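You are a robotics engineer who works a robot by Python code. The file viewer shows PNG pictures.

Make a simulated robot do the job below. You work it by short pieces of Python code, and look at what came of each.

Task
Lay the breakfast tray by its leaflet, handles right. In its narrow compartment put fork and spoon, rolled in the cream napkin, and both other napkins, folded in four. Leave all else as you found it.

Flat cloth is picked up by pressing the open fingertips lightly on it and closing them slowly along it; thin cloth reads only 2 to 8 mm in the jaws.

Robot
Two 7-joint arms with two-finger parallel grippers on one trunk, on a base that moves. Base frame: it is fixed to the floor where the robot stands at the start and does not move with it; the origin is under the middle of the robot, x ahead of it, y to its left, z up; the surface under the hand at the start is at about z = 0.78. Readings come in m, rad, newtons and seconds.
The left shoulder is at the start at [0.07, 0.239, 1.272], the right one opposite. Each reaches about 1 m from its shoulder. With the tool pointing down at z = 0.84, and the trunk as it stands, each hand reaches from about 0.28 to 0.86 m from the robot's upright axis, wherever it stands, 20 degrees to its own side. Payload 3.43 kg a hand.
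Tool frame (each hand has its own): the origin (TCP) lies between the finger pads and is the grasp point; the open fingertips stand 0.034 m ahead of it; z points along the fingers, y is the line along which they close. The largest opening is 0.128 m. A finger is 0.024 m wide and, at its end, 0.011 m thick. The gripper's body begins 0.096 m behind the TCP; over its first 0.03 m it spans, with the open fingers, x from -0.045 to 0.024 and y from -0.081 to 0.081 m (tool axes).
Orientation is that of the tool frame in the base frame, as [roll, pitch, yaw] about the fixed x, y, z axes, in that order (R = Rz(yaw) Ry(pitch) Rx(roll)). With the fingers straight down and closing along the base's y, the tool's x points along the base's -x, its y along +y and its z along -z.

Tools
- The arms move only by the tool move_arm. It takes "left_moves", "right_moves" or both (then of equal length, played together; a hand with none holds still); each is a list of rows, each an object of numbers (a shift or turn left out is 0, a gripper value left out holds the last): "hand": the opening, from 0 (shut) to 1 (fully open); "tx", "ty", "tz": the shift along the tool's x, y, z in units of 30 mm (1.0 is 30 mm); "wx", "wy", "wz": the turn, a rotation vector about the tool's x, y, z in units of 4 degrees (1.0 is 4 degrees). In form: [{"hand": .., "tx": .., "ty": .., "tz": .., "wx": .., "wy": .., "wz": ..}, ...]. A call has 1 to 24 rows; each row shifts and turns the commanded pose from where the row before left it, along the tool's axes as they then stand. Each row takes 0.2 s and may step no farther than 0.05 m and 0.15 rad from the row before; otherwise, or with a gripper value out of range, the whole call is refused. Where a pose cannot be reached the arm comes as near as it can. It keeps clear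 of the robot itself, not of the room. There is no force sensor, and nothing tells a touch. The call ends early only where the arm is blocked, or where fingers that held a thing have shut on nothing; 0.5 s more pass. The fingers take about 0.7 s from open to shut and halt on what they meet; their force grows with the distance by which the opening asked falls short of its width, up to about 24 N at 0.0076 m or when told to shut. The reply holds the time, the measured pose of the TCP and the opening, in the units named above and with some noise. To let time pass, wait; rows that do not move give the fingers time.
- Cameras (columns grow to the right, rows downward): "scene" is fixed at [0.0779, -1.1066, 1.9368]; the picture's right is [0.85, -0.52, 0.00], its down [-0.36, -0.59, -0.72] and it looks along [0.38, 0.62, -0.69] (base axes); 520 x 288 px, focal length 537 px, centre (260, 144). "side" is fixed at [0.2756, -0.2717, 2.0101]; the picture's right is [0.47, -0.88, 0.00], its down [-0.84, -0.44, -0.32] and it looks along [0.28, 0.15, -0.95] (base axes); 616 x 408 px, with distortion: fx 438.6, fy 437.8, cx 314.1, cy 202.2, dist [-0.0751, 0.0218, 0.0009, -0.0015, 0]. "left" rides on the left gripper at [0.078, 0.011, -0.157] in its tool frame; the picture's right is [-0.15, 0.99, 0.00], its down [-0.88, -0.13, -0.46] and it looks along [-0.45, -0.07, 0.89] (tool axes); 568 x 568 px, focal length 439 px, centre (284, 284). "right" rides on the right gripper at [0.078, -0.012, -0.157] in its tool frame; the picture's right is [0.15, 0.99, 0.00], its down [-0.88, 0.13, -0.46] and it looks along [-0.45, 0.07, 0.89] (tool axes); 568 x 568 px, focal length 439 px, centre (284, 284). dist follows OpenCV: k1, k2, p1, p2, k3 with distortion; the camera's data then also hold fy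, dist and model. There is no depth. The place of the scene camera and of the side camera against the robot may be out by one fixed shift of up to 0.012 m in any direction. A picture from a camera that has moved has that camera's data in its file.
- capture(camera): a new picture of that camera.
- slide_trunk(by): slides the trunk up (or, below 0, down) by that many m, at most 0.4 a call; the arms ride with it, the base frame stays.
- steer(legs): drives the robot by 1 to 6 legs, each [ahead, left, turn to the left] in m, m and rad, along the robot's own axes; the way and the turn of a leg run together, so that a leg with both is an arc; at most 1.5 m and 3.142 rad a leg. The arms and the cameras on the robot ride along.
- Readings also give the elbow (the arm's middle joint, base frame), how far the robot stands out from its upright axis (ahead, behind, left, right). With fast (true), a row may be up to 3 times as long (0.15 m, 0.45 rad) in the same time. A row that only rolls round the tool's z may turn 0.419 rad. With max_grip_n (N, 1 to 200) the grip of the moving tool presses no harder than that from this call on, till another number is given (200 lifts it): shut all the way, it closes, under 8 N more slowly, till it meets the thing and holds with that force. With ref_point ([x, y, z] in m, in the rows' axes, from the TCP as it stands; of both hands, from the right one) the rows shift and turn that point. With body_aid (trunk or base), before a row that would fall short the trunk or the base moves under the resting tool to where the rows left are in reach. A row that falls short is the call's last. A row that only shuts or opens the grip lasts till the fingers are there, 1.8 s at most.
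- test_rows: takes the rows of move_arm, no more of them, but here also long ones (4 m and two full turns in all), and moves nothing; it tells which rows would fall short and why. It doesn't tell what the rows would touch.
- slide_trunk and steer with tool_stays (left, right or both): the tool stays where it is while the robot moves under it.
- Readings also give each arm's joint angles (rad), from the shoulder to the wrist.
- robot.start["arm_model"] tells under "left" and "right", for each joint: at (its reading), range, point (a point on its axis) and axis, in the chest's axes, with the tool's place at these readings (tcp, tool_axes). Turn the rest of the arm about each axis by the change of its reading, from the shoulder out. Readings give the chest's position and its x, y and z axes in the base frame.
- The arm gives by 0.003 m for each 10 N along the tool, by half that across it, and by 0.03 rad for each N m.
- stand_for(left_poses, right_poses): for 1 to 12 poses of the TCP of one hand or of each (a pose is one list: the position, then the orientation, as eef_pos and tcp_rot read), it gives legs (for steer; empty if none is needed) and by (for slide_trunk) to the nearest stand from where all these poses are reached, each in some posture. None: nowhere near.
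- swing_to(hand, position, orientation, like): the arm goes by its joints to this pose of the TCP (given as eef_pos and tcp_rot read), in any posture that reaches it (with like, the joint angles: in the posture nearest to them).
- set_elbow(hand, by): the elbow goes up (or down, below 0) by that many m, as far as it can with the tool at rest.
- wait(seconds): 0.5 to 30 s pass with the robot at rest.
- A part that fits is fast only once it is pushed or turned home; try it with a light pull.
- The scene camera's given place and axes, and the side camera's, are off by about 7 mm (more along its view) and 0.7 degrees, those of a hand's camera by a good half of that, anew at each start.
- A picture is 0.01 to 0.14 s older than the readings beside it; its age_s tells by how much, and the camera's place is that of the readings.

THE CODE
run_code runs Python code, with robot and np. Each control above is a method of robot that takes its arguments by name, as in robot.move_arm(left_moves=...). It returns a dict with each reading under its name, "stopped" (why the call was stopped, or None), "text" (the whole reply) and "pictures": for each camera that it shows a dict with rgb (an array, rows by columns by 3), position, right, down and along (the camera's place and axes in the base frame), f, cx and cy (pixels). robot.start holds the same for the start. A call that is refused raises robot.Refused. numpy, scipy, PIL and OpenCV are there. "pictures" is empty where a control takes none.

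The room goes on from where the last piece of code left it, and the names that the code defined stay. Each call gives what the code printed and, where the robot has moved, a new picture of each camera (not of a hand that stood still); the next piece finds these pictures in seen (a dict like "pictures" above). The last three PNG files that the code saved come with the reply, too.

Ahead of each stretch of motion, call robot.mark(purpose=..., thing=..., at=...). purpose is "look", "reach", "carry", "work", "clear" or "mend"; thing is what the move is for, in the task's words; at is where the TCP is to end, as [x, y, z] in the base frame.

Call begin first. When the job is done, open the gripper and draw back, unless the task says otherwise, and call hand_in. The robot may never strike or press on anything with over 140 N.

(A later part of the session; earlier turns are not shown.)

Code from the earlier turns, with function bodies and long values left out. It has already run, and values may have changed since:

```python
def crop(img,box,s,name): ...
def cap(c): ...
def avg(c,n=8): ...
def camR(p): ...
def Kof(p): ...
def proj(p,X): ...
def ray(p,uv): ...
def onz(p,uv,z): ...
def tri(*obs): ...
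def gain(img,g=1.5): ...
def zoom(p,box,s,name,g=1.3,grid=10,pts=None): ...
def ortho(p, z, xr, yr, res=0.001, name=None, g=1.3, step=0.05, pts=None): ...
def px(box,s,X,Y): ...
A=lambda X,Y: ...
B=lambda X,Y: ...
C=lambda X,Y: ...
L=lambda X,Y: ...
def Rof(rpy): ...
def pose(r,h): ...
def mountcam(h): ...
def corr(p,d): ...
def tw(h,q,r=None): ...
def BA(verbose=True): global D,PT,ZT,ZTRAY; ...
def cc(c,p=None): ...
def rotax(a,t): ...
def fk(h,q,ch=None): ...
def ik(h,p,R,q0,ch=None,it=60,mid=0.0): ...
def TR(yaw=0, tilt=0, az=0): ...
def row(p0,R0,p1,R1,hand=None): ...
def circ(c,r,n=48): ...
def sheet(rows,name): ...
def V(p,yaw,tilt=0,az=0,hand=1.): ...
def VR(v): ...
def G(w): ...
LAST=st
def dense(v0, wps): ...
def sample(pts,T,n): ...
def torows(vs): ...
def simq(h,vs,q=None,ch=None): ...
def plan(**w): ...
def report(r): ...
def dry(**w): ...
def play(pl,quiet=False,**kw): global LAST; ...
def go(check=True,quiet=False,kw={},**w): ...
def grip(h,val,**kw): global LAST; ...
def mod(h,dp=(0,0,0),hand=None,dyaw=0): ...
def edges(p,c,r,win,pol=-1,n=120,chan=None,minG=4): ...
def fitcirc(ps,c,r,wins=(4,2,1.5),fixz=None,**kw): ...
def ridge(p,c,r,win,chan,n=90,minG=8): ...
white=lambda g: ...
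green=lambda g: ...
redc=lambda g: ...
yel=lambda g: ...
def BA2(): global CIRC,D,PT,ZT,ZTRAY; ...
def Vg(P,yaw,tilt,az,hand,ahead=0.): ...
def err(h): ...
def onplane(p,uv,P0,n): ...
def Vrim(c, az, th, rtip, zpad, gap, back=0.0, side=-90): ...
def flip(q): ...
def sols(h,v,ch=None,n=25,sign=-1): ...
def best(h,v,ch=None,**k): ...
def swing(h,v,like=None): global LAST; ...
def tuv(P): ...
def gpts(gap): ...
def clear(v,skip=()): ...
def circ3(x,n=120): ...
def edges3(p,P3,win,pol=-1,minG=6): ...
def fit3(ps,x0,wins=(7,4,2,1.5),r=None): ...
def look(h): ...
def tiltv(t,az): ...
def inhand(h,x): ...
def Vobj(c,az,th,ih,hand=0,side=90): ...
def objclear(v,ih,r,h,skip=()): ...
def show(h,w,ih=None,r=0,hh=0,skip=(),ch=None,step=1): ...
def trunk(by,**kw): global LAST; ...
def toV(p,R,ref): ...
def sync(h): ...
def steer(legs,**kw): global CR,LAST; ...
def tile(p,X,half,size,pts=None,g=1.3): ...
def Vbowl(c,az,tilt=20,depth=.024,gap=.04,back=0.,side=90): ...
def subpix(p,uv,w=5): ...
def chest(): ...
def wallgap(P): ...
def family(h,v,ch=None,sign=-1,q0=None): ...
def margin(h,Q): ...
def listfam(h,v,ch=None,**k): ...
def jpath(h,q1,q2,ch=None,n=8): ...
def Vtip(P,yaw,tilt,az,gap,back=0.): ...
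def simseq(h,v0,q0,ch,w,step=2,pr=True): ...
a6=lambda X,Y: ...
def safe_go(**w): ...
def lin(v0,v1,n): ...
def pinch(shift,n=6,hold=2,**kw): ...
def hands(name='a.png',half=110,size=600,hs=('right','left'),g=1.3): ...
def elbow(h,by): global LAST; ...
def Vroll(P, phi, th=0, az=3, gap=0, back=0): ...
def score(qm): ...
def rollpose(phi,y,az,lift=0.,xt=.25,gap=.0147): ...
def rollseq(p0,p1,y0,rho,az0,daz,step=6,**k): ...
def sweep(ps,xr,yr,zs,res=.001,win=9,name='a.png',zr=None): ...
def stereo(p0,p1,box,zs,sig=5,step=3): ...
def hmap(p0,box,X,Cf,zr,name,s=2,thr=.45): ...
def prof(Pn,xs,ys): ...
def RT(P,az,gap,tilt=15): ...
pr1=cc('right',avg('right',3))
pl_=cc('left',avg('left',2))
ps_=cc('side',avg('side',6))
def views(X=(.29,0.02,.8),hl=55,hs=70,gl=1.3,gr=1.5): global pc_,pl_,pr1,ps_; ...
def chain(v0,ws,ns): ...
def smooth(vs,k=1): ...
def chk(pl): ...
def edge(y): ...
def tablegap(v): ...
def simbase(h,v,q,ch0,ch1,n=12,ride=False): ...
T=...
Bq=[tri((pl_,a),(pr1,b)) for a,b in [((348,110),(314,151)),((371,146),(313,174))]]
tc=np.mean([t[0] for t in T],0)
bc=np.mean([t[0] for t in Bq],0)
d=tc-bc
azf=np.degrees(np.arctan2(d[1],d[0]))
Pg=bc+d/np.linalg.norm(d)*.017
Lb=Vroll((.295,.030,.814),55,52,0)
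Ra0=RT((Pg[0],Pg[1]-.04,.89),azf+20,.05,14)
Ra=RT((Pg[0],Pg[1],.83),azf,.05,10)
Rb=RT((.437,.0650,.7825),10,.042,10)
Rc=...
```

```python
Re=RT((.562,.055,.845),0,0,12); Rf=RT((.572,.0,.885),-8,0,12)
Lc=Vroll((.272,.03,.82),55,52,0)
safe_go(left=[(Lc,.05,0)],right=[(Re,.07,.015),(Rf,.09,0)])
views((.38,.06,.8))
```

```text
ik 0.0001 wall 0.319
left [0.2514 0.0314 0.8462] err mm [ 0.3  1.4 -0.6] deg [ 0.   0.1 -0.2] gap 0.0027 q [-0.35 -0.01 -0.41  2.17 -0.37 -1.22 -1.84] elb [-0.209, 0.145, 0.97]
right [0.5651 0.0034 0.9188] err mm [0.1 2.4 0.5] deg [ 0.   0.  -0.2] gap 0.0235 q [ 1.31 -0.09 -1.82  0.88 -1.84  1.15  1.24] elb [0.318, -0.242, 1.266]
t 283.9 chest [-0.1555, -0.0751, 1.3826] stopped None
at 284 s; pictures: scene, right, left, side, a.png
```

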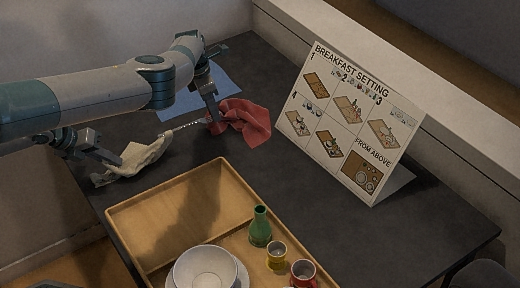

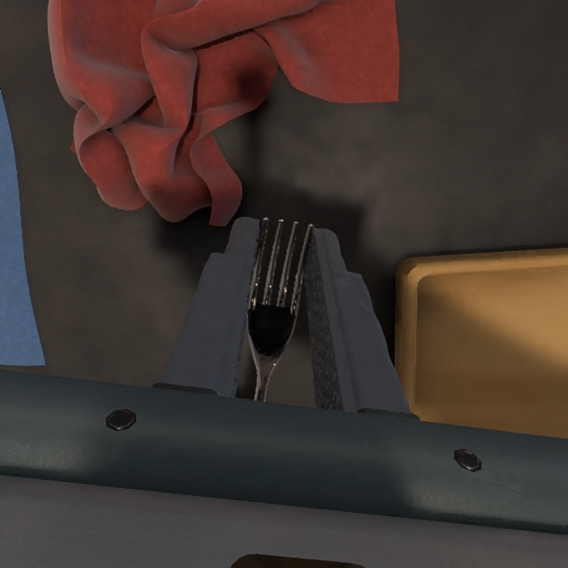

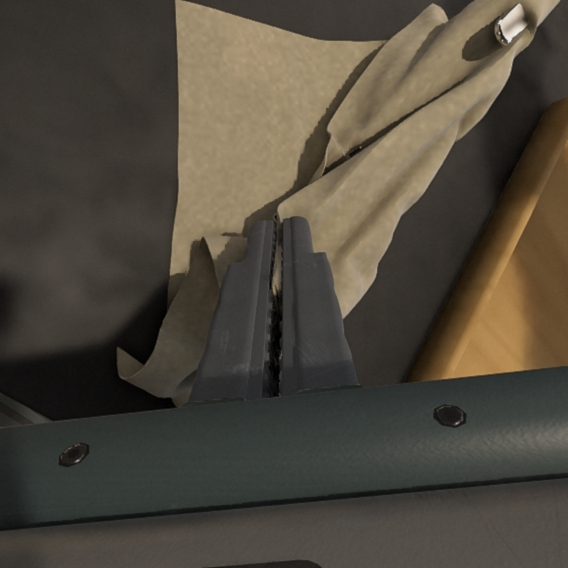

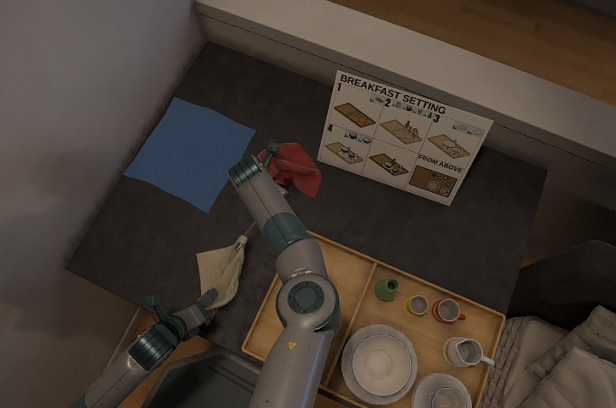

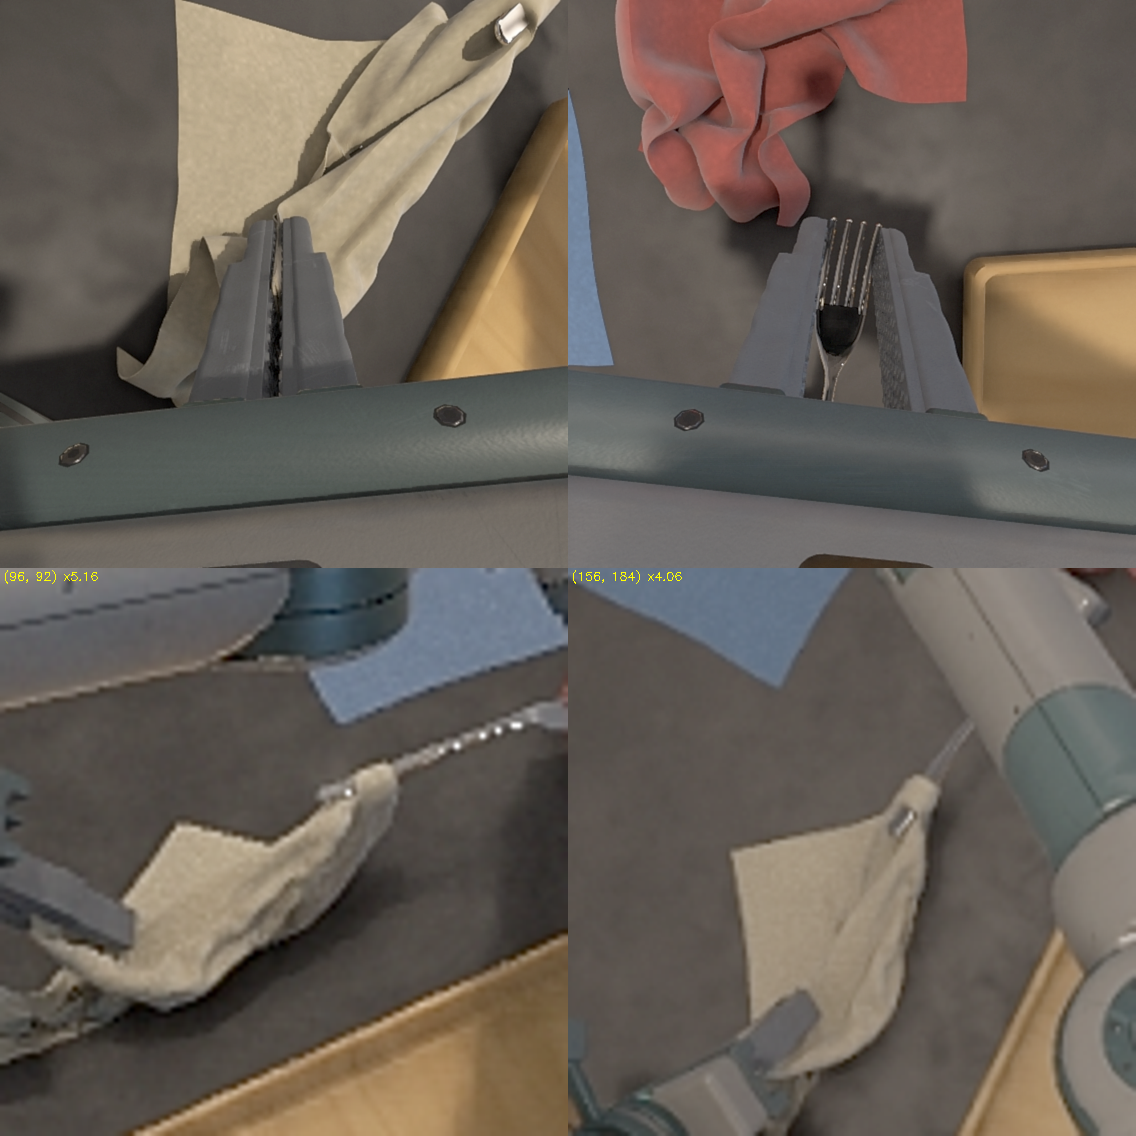

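```python
Rg=RT((.622,-.015,.915),-8,0,34)
Ld_=Vroll((.262,.03,.818),55,52,0)
safe_go(left=[(Ld_,.05,0)],right=[(Rg,.07,0)])
views((.36,.06,.8))
```

```text
ik 0.0 wall 0.316
left [0.2417 0.0305 0.8451] err mm [0.6 0.5 0.3] deg [ 0.   0.1 -0.2] gap 0.0027 q [-0.37 -0.01 -0.42  2.18 -0.38 -1.22 -1.84] elb [-0.219, 0.146, 0.973]
right [ 0.6042 -0.0098  0.9429] err mm [ 1.   2.6 -0.3] deg [-0.2  0.   0.1] gap 0.0235 q [ 1.38 -0.05 -1.99  1.09 -2.23  1.07  1.65] elb [0.327, -0.26, 1.288]
t 286.1 chest [-0.1556, -0.0751, 1.3824] stopped None
at 286 s; pictures: scene, right, left, side, a.png
```

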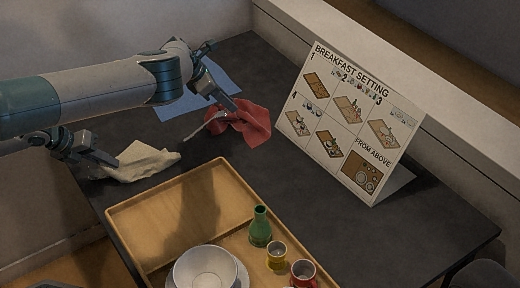

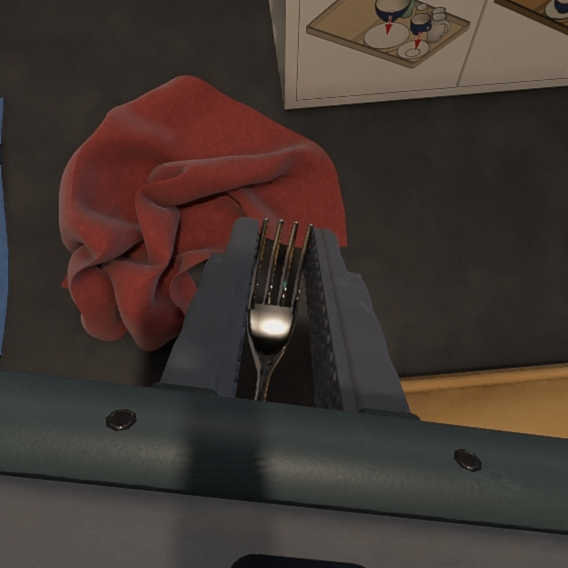

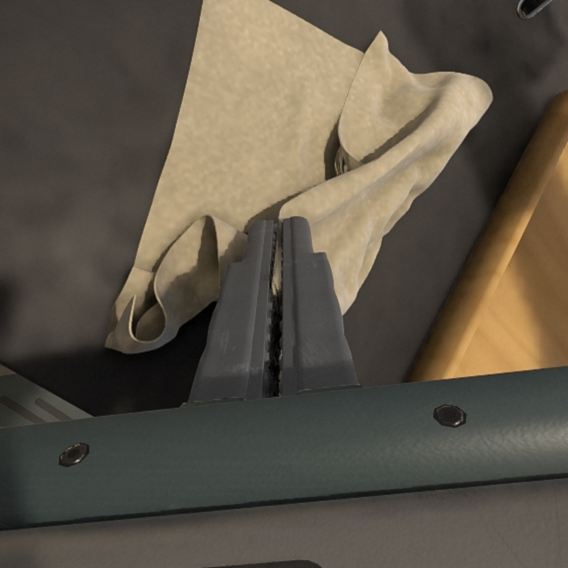

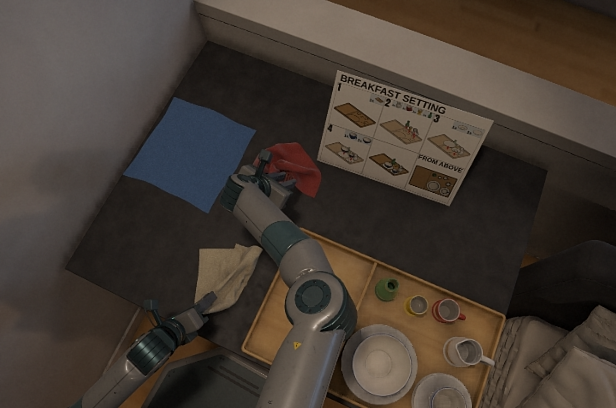

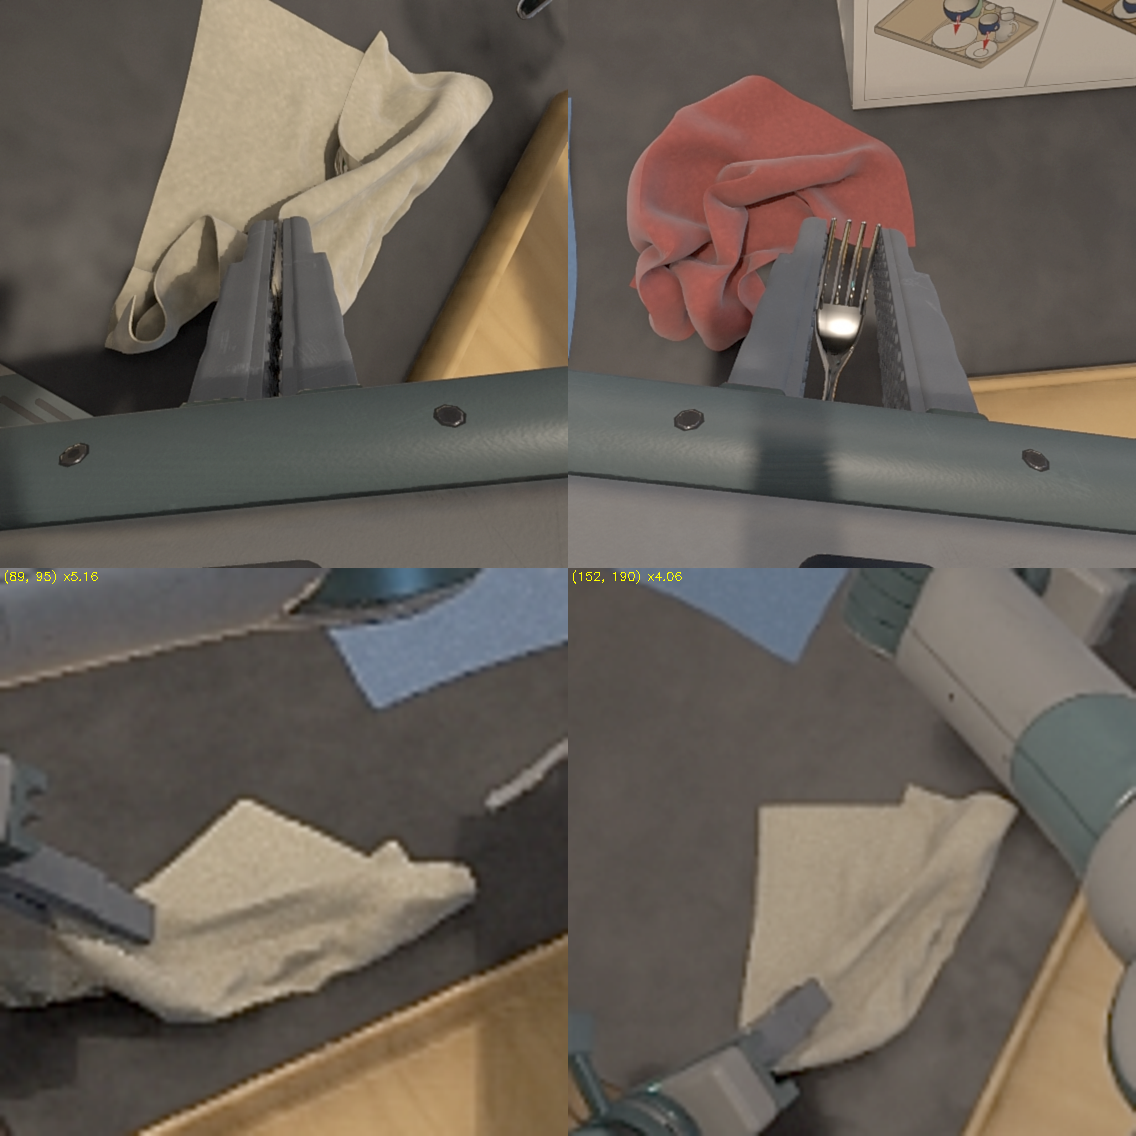

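```python
robot.mark(purpose='mend',thing='fork',at=[.47,-.165,.824])
w=[(RT((.53,-.14,.89),0,0,16),.2,.04),(RT((.478,-.165,.83),3,0,13),.15,.015),(RT((.478,-.165,.7915),3,0,13),.06,0)]
wl=[(Vroll((.272,-.005,.845),55,55,0),.06,.02),(Vroll((.285,-.055,.825),55,55,-5),.06,0)]
dry(left=wl,right=w)
print(clear(w[-1][0]))
```

```text
left rows 10 ik err 0.0002 qend [-0.26 -0.14 -0.52  2.07 -0.43 -1.31 -1.89] elbow [-0.17  0.09  0.97] elb y 0.09 0.15 z 0.97
right rows 10 ik err 0.0002 qend [ 1.28  0.33 -2.06  1.45 -2.09  0.92  1.37] elbow [ 0.31 -0.42  1.25] elb y -0.43 -0.26 z 1.25
every row is in reach
('rim0', 51.6, 'zf', 0.7907, 'zb', 0.908)
at 286 s; pictures: scene, side
```

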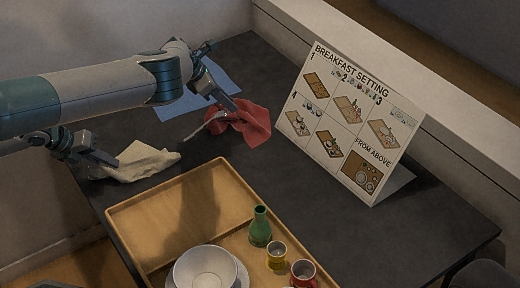

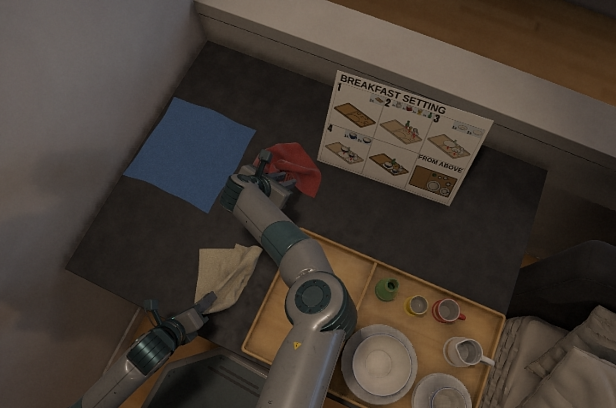

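```python
safe_go(left=wl,right=w)
pf=cc('right',avg('right',1))
o1=RT((.478,-.165,.7915),3,.04,13); o2=RT((.47,-.15,.87),5,.045,12); o3=RT((.43,-.02,.93),10,.05,15)
go(right=[(o1,.06,0),(o2,.15,.03),(o3,.2,0)],kw=dict(max_grip_n=200))
views((.33,.0,.8),hl=70,hs=90)
```

```text
ik 0.0002 wall 0.315
left [ 0.2657 -0.0521  0.8529] err mm [0.1 1.2 0. ] deg [-0.1  0.1 -0.3] gap 0.0027 q [-0.25 -0.11 -0.53  2.09 -0.42 -1.33 -1.87] elb [-0.169, 0.1, 0.965]
right [ 0.4711 -0.1633  0.8249] err mm [0.7 2.1 0.3] deg [0.  0.3 0.1] gap 0.0235 q [ 1.28  0.32 -2.05  1.45 -2.08  0.92  1.38] elb [0.306, -0.421, 1.25]
t 289.5 chest [-0.1557, -0.0765, 1.3821] stopped None
left [ 0.2659 -0.0518  0.8528] err mm [ 0.3  1.5 -0.1] deg [-0.1  0.1 -0.3] gap 0.0027 q [-0.25 -0.11 -0.53  2.09 -0.42 -1.33 -1.87] elb [-0.169, 0.1, 0.965]
right [ 0.4224 -0.019   0.9627] err mm [ 1.1  2.5 -0.1] deg [-0.1  0.1 -0.1] gap 0.0504 q [ 1.47  0.13 -1.97  1.68 -2.01  1.15  1.54] elb [0.337, -0.338, 1.327]
t 292.5 chest [-0.1555, -0.0763, 1.3823] stopped None
at 293 s; pictures: scene, right, left, side, a.png
```

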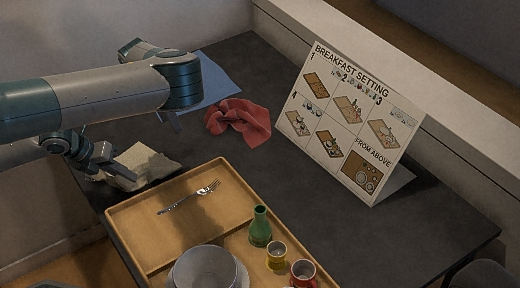

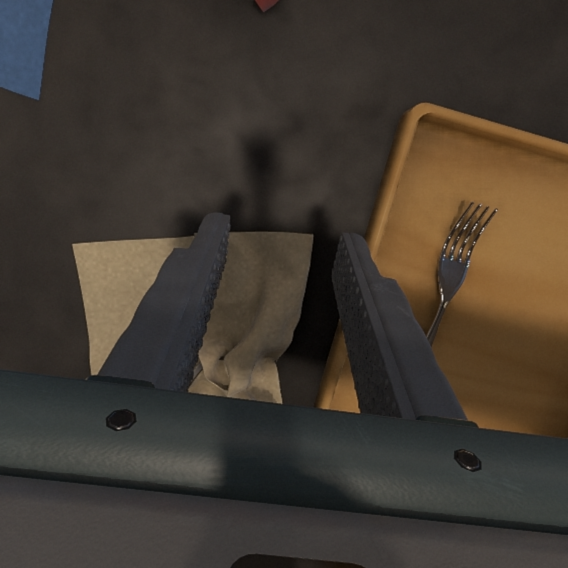

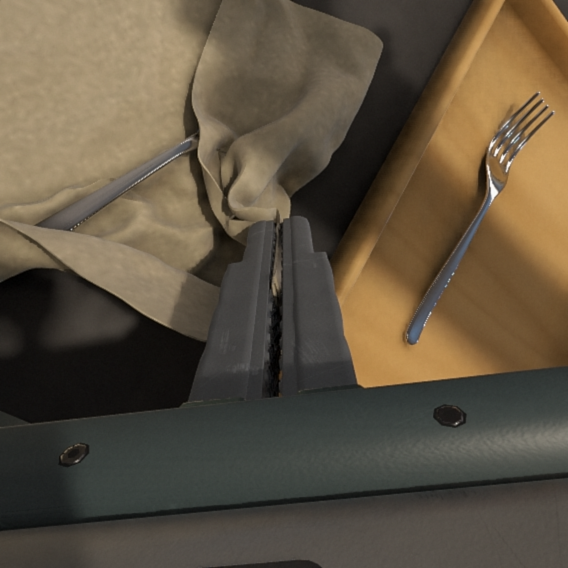

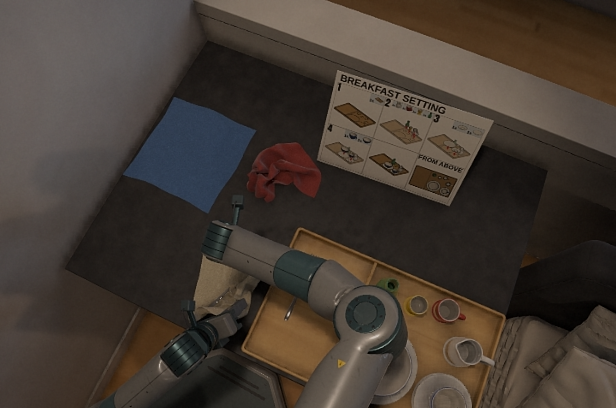

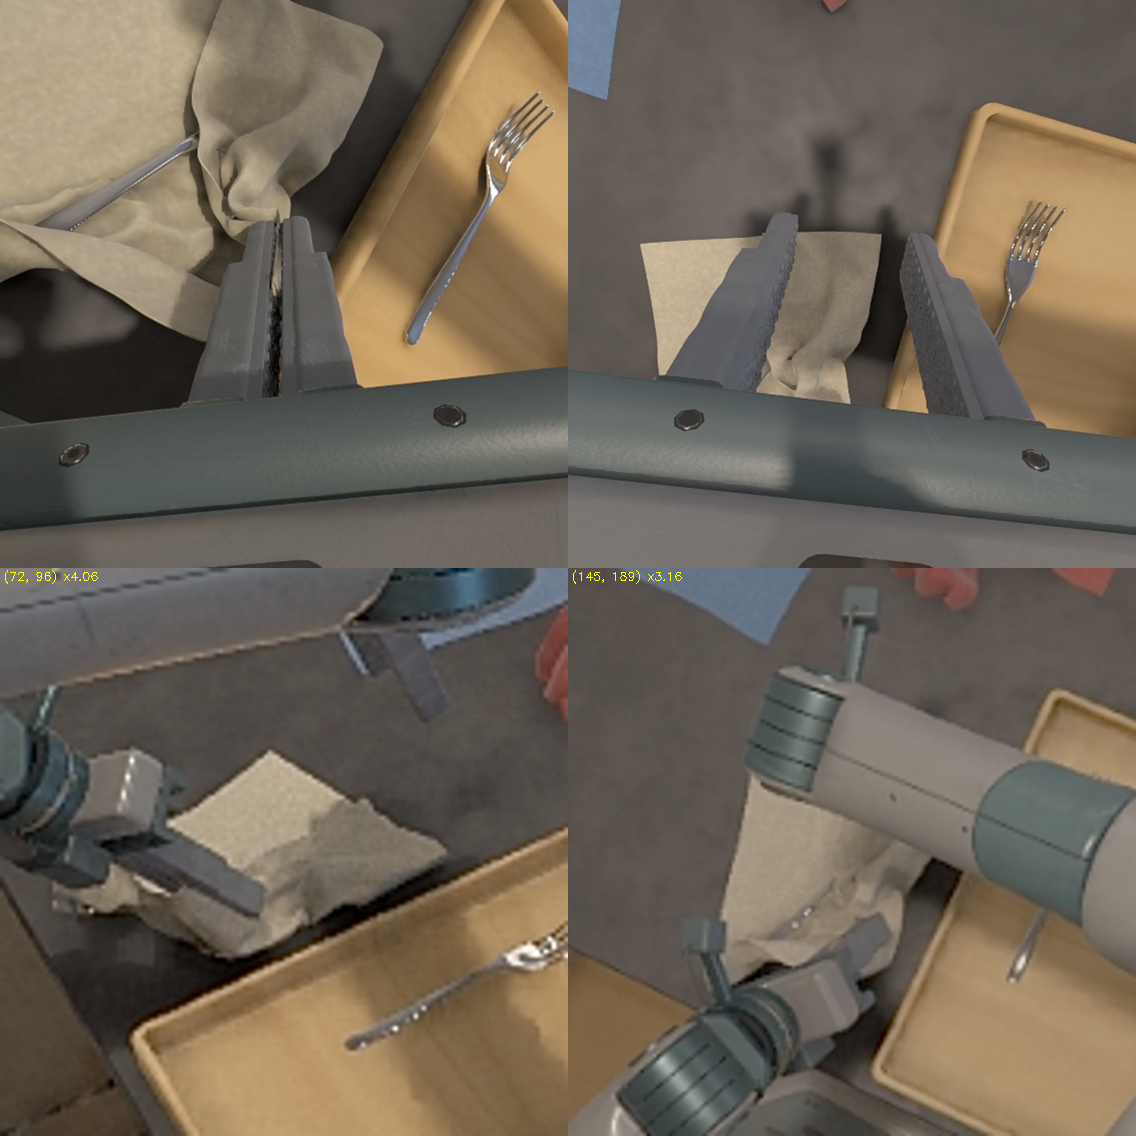

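```python
for uv in [(195,143),(150,165),(100,197),(55,222)]: print(uv,[onz(pl_,uv,z).round(4) for z in(.785,.795)])
print(tri((pl_,(100,197)),(ps_,(145+(800-568)/3.16,189+(915-568)/3.16))))
ps_=cc('side',avg('side',6)); pc_=cc('scene',avg('scene',6))
sheet([[tile(pc_,[.22,0.03,.79],30,700,g=1.7),tile(ps_,[.25,0.03,.79],40,700,g=2)]],'c.png')
a=ortho(pl_,0.785,(0.14,0.46),(-0.12,0.20),0.0004,'b.png',g=1.3)
print('A',onz(pr1,(73,243),.78),'fold',onz(pr1,(313,234),.783))
```

```text
(195, 143) [array([3.101e-01, 1.000e-04, 7.850e-01]), array([3.063e-01, 3.000e-04, 7.950e-01])]
(150, 165) [array([0.2861, 0.0101, 0.785 ]), array([0.2834, 0.0099, 0.795 ])]
(100, 197) [array([0.2588, 0.0182, 0.785 ]), array([0.2573, 0.0176, 0.795 ])]
(55, 222) [array([0.2375, 0.026 , 0.785 ]), array([0.2369, 0.025 , 0.795 ])]
(array([0.26245657, 0.0201557 , 0.76820481]), [array([-0.3, -2.8]), array([0.1, 0.5])])
A [0.36546214 0.12986814 0.78      ] fold [ 0.43255933 -0.04924668  0.783     ]
at 293 s; pictures: c.png, b.png
```

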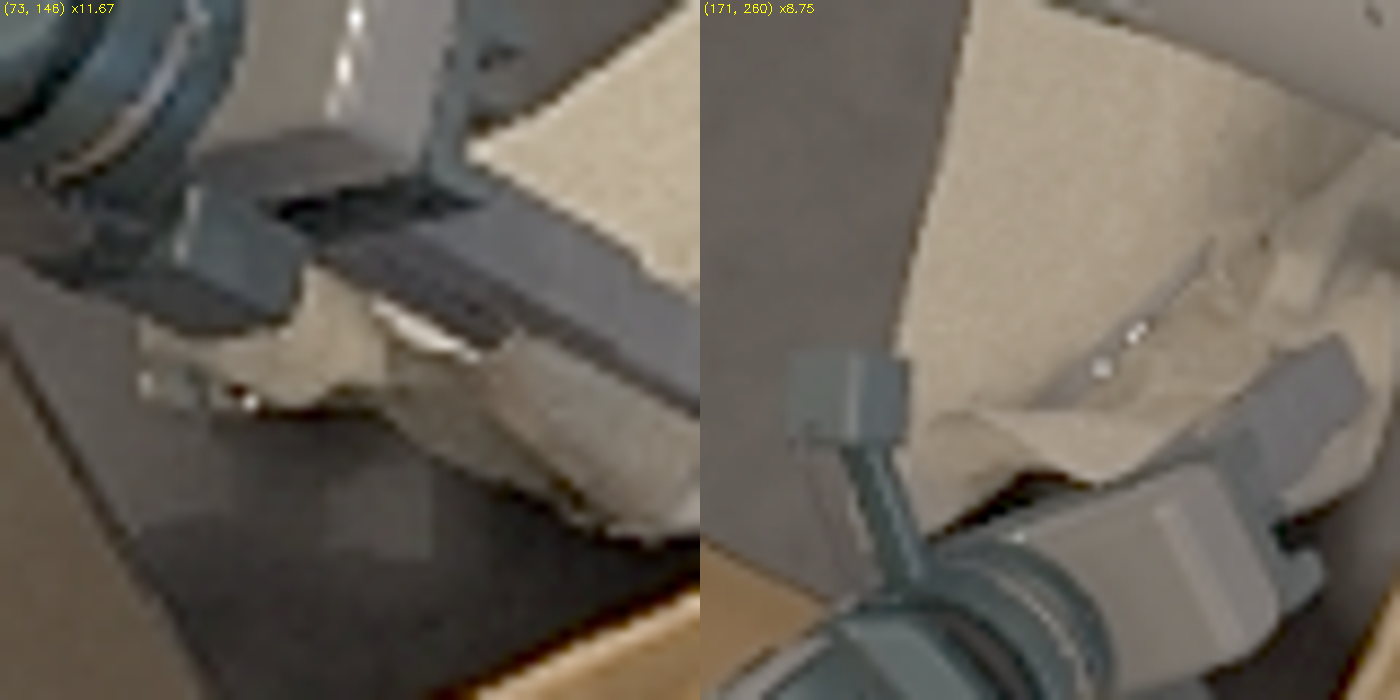

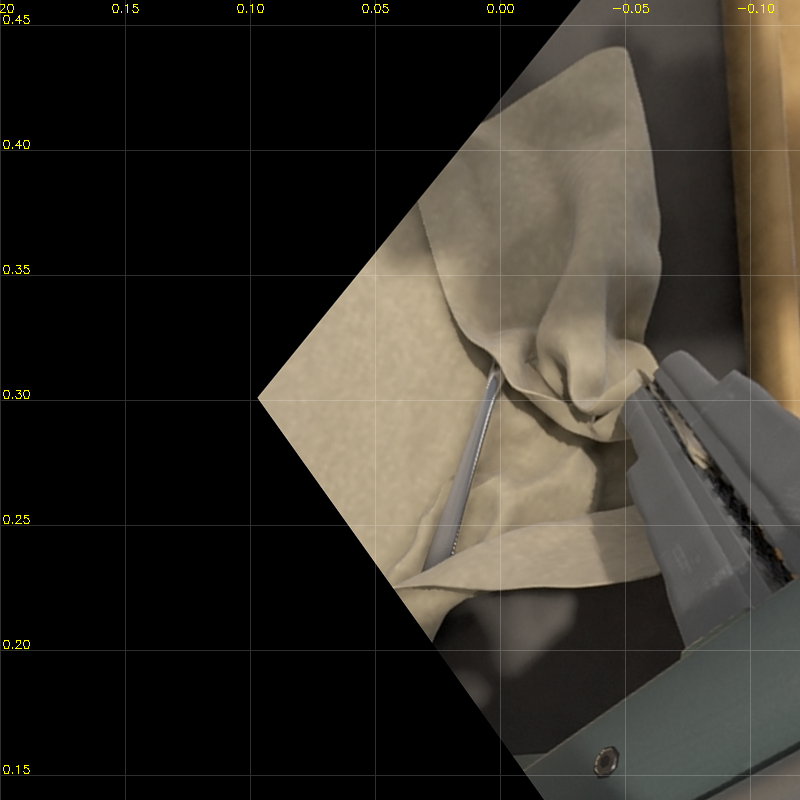

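```python
wl=[(Vroll((.235,-.055,.818),55,48,-5),.06,0)]
w=[(RT((.33,-.005,.885),-12,.04,0),.15,.02),(RT((.286,.008,.835),-20,.032,-10),.1,0)]
ok=dry(left=wl,right=w+[(RT((.286,.008,.784),-20,.032,-10),.1,0)])
if ok:
    robot.mark(purpose='mend',thing='spoon',at=[.292,.006,.818])
    safe_go(left=wl,right=w); views((.28,.0,.8))
```

```text
left rows 10 ik err 0.0002 qend [-0.42 -0.06 -0.59  2.11 -0.57 -1.09 -1.75] elbow [-0.24  0.12  0.98] elb y 0.1 0.12 z 0.97
right rows 10 ik err 0.0 qend [ 1.14  0.07 -1.93  1.46 -1.81  1.12  1.83] elbow [ 0.3  -0.31  1.19] elb y -0.34 -0.31 z 1.19
every row is in reach
ik 0.0 wall 0.337
left [ 0.2124 -0.0518  0.8436] err mm [0.1 1.2 0.3] deg [ 0.1  0.1 -0.1] gap 0.0027 q [-0.42 -0.05 -0.6   2.12 -0.57 -1.1  -1.75] elb [-0.241, 0.125, 0.982]
right [0.2922 0.0086 0.8678] err mm [ 0.7  2.6 -0.7] deg [-0.2  0.1 -0.1] gap 0.0325 q [ 1.22  0.09 -1.9   1.57 -1.77  1.18  1.9 ] elb [0.311, -0.32, 1.224]
t 295.2 chest [-0.1563, -0.0756, 1.3823] stopped None
at 295 s; pictures: scene, right, left, side, a.png
```

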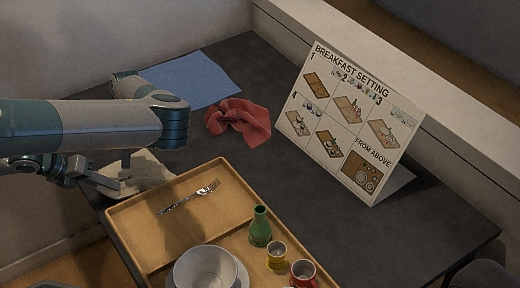

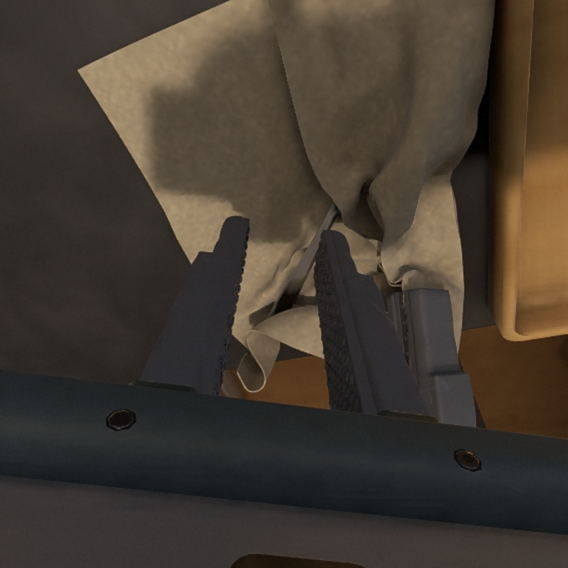

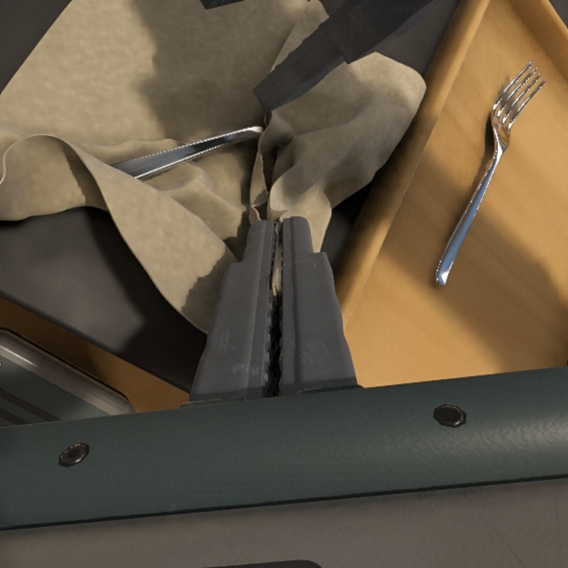

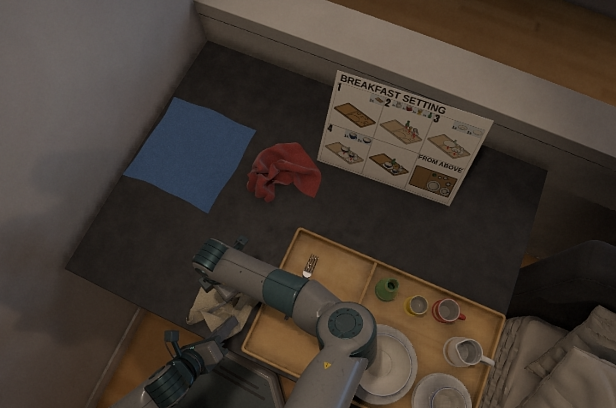

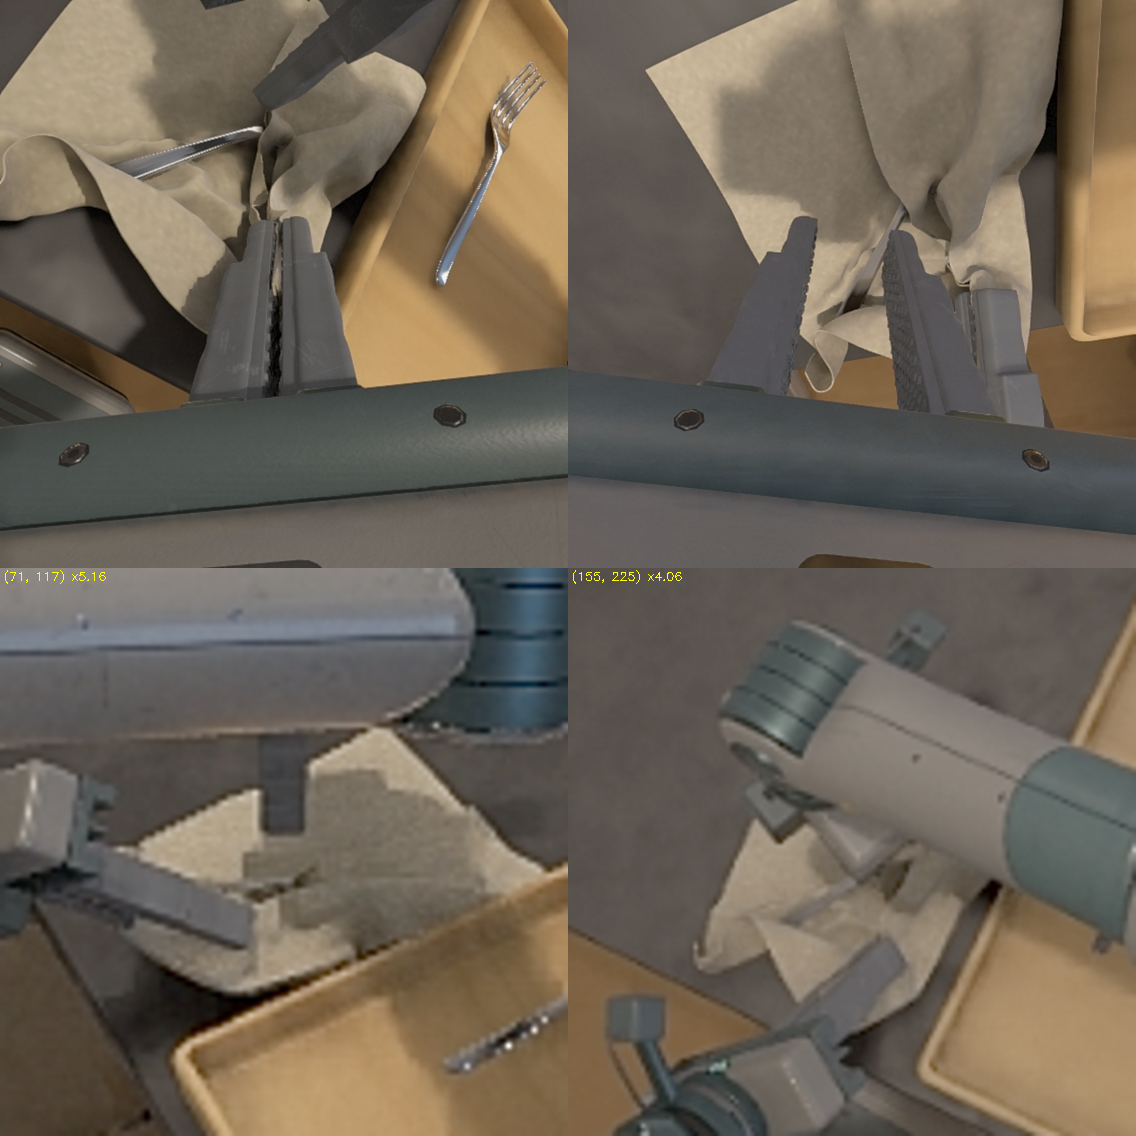

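```python
zoom(pl_,(90,100,290,200),6,'a.png',grid=20,g=1.6)
zoom(pr1,(240,180,380,340),6,'b.png',grid=20,g=2)
def linetri(pa,a1,a2,pb,pts):
    n=np.cross(ray(pa,a1)[0],ray(pa,a2)[0]); out=[]
    for uv in pts:
        d=ray(pb,uv)[0]; t=n@(pa['position']-pb['position'])/(n@d); out.append(pb['position']+t*d)
    return np.array(out)
print(linetri(pr1,(331,213),(283,303),pl_,[(255,131),(220,139),(180,153),(140,167)]).round(4))
```

```text
[[ 0.2869 -0.0192  0.7927]
 [ 0.2695 -0.0079  0.7923]
 [ 0.2514  0.0026  0.788 ]
 [ 0.2343  0.0125  0.7838]]
at 295 s; pictures: a.png, b.png
```

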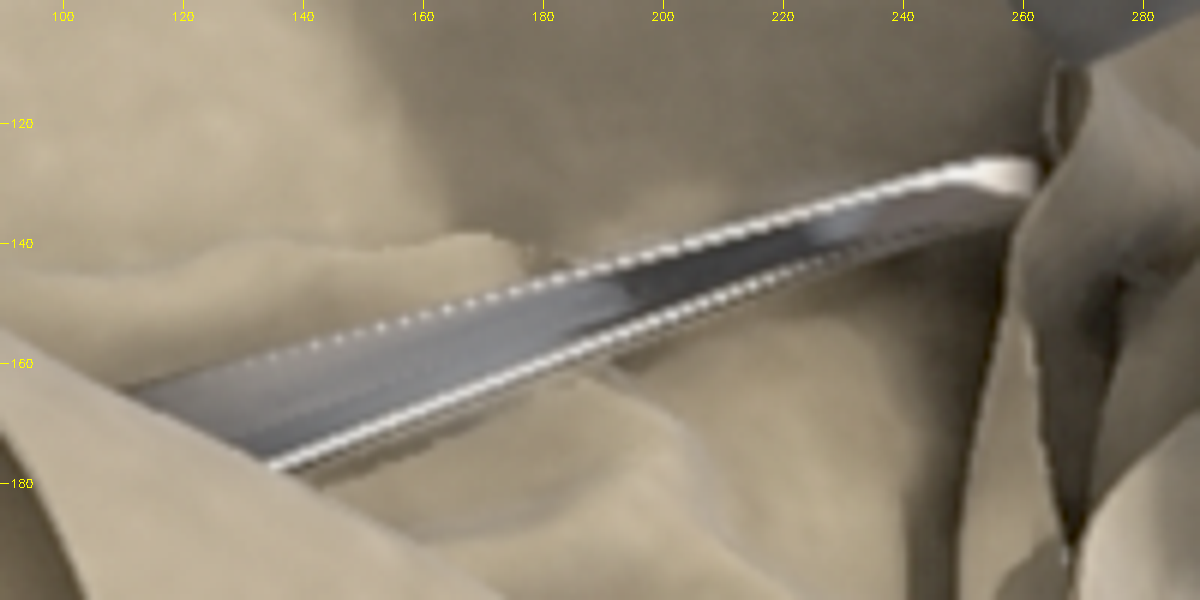

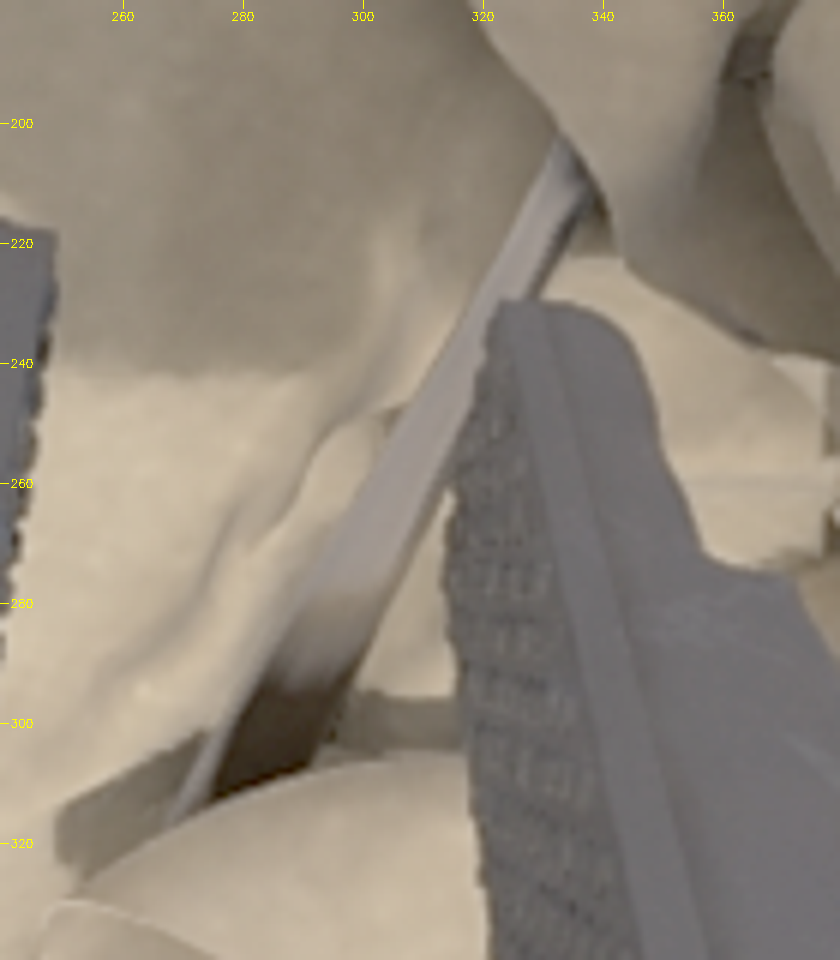

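```python
wl=[(Vroll((.215,-.056,.820),55,46,-5),.06,0)]
w=[(RT((.268,-.0085,.812),-31,.026,-13),.08,.008),(RT((.267,-.0085,.7872),-31,.024,-13),.05,0)]
safe_go(left=wl,right=w)
pa=cc('left',avg('left',2)); pb=cc('right',avg('right',2))
sheet([[gain(pa['rgb'],1.5),gain(pb['rgb'],1.8)]],'b.png')
```

```text
ik 0.0 wall 0.328
left [ 0.1909 -0.0522  0.8447] err mm [-0.6  1.7  0.2] deg [ 0.1 -0.1  0. ] gap 0.0027 q [-0.48 -0.03 -0.62  2.13 -0.63 -1.03 -1.7 ] elb [-0.265, 0.131, 0.992]
right [ 0.2758 -0.009   0.8325] err mm [ 2.2  3.4 12.2] deg [-0.2 -0.1  0. ] gap 0.0248 q [ 1.14  0.15 -1.9   1.57 -1.81  1.1   2.04] elb [0.296, -0.345, 1.195]
t 296.7 chest [-0.1595, -0.0762, 1.3831] stopped None
at 297 s; pictures: scene, right, left, side, b.png
```

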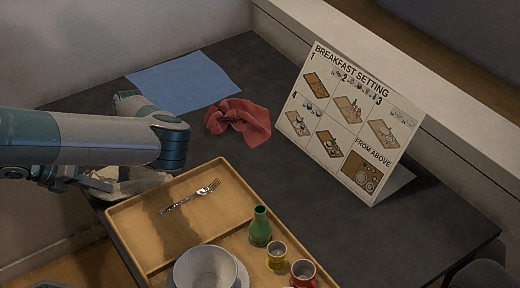

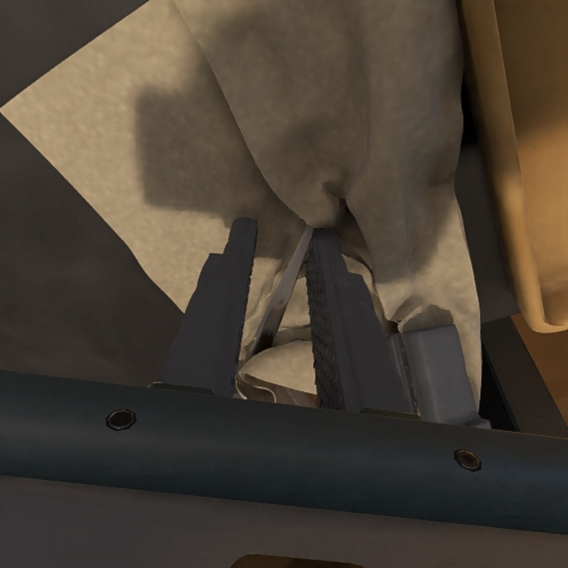

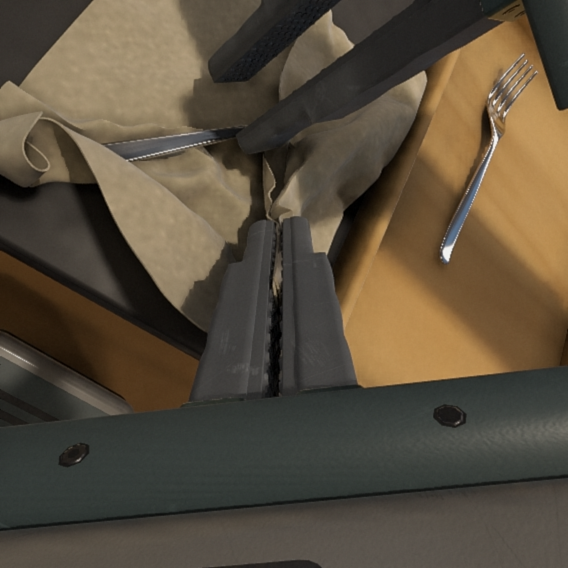

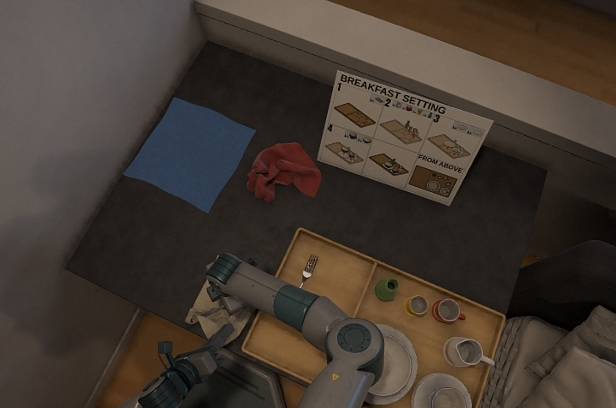

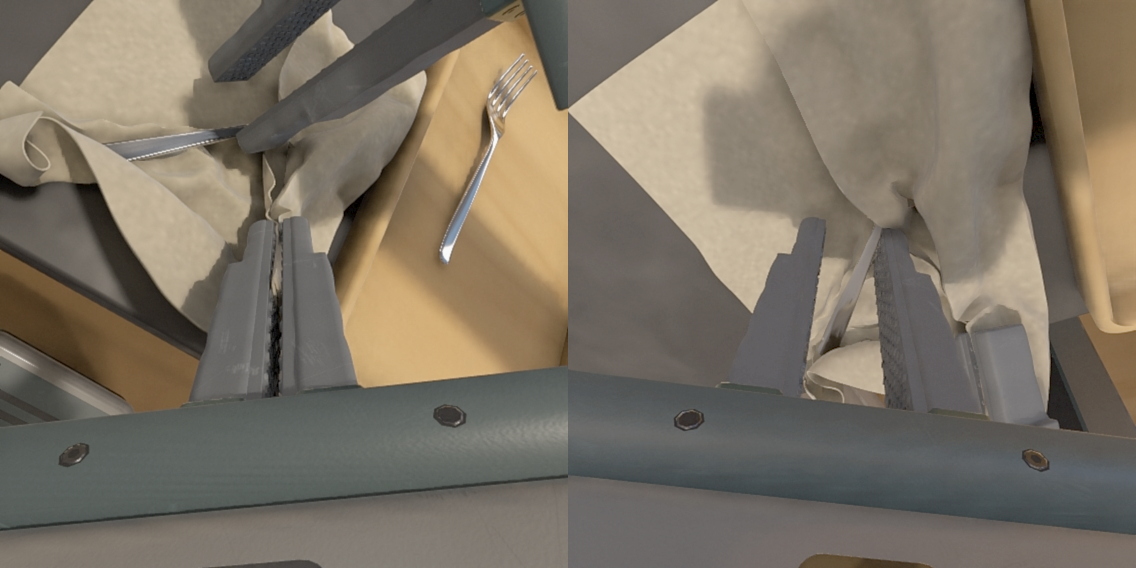

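```python
robot.mark(purpose='mend',thing='spoon',at=[.27,-.016,.84])
go(right=[(RT((.267,-.0085,.806),-31,.026,-13),.08,0)])
pl_=cc('left',avg('left',2)); pr1=cc('right',avg('right',2))
zoom(pl_,(90,80,310,200),5.5,'a.png',grid=20,g=1.7)
zoom(pr1,(220,180,380,380),5,'b.png',grid=20,g=2.2)
```

```text
left [ 0.1918 -0.0522  0.8451] err mm [0.3 1.7 0.6] deg [ 0.  0. -0.] gap 0.0027 q [-0.48 -0.03 -0.62  2.13 -0.63 -1.03 -1.71] elb [-0.266, 0.131, 0.992]
right [ 0.274  -0.0101  0.8392] err mm [0.4 2.3 0.1] deg [ 0.1 -0.   0.1] gap 0.0246 q [ 1.15  0.16 -1.9   1.61 -1.82  1.11  2.06] elb [0.298, -0.35, 1.198]
t 298.3 chest [-0.1569, -0.0758, 1.3823] stopped None
at 298 s; pictures: scene, right, side, a.png, b.png
```

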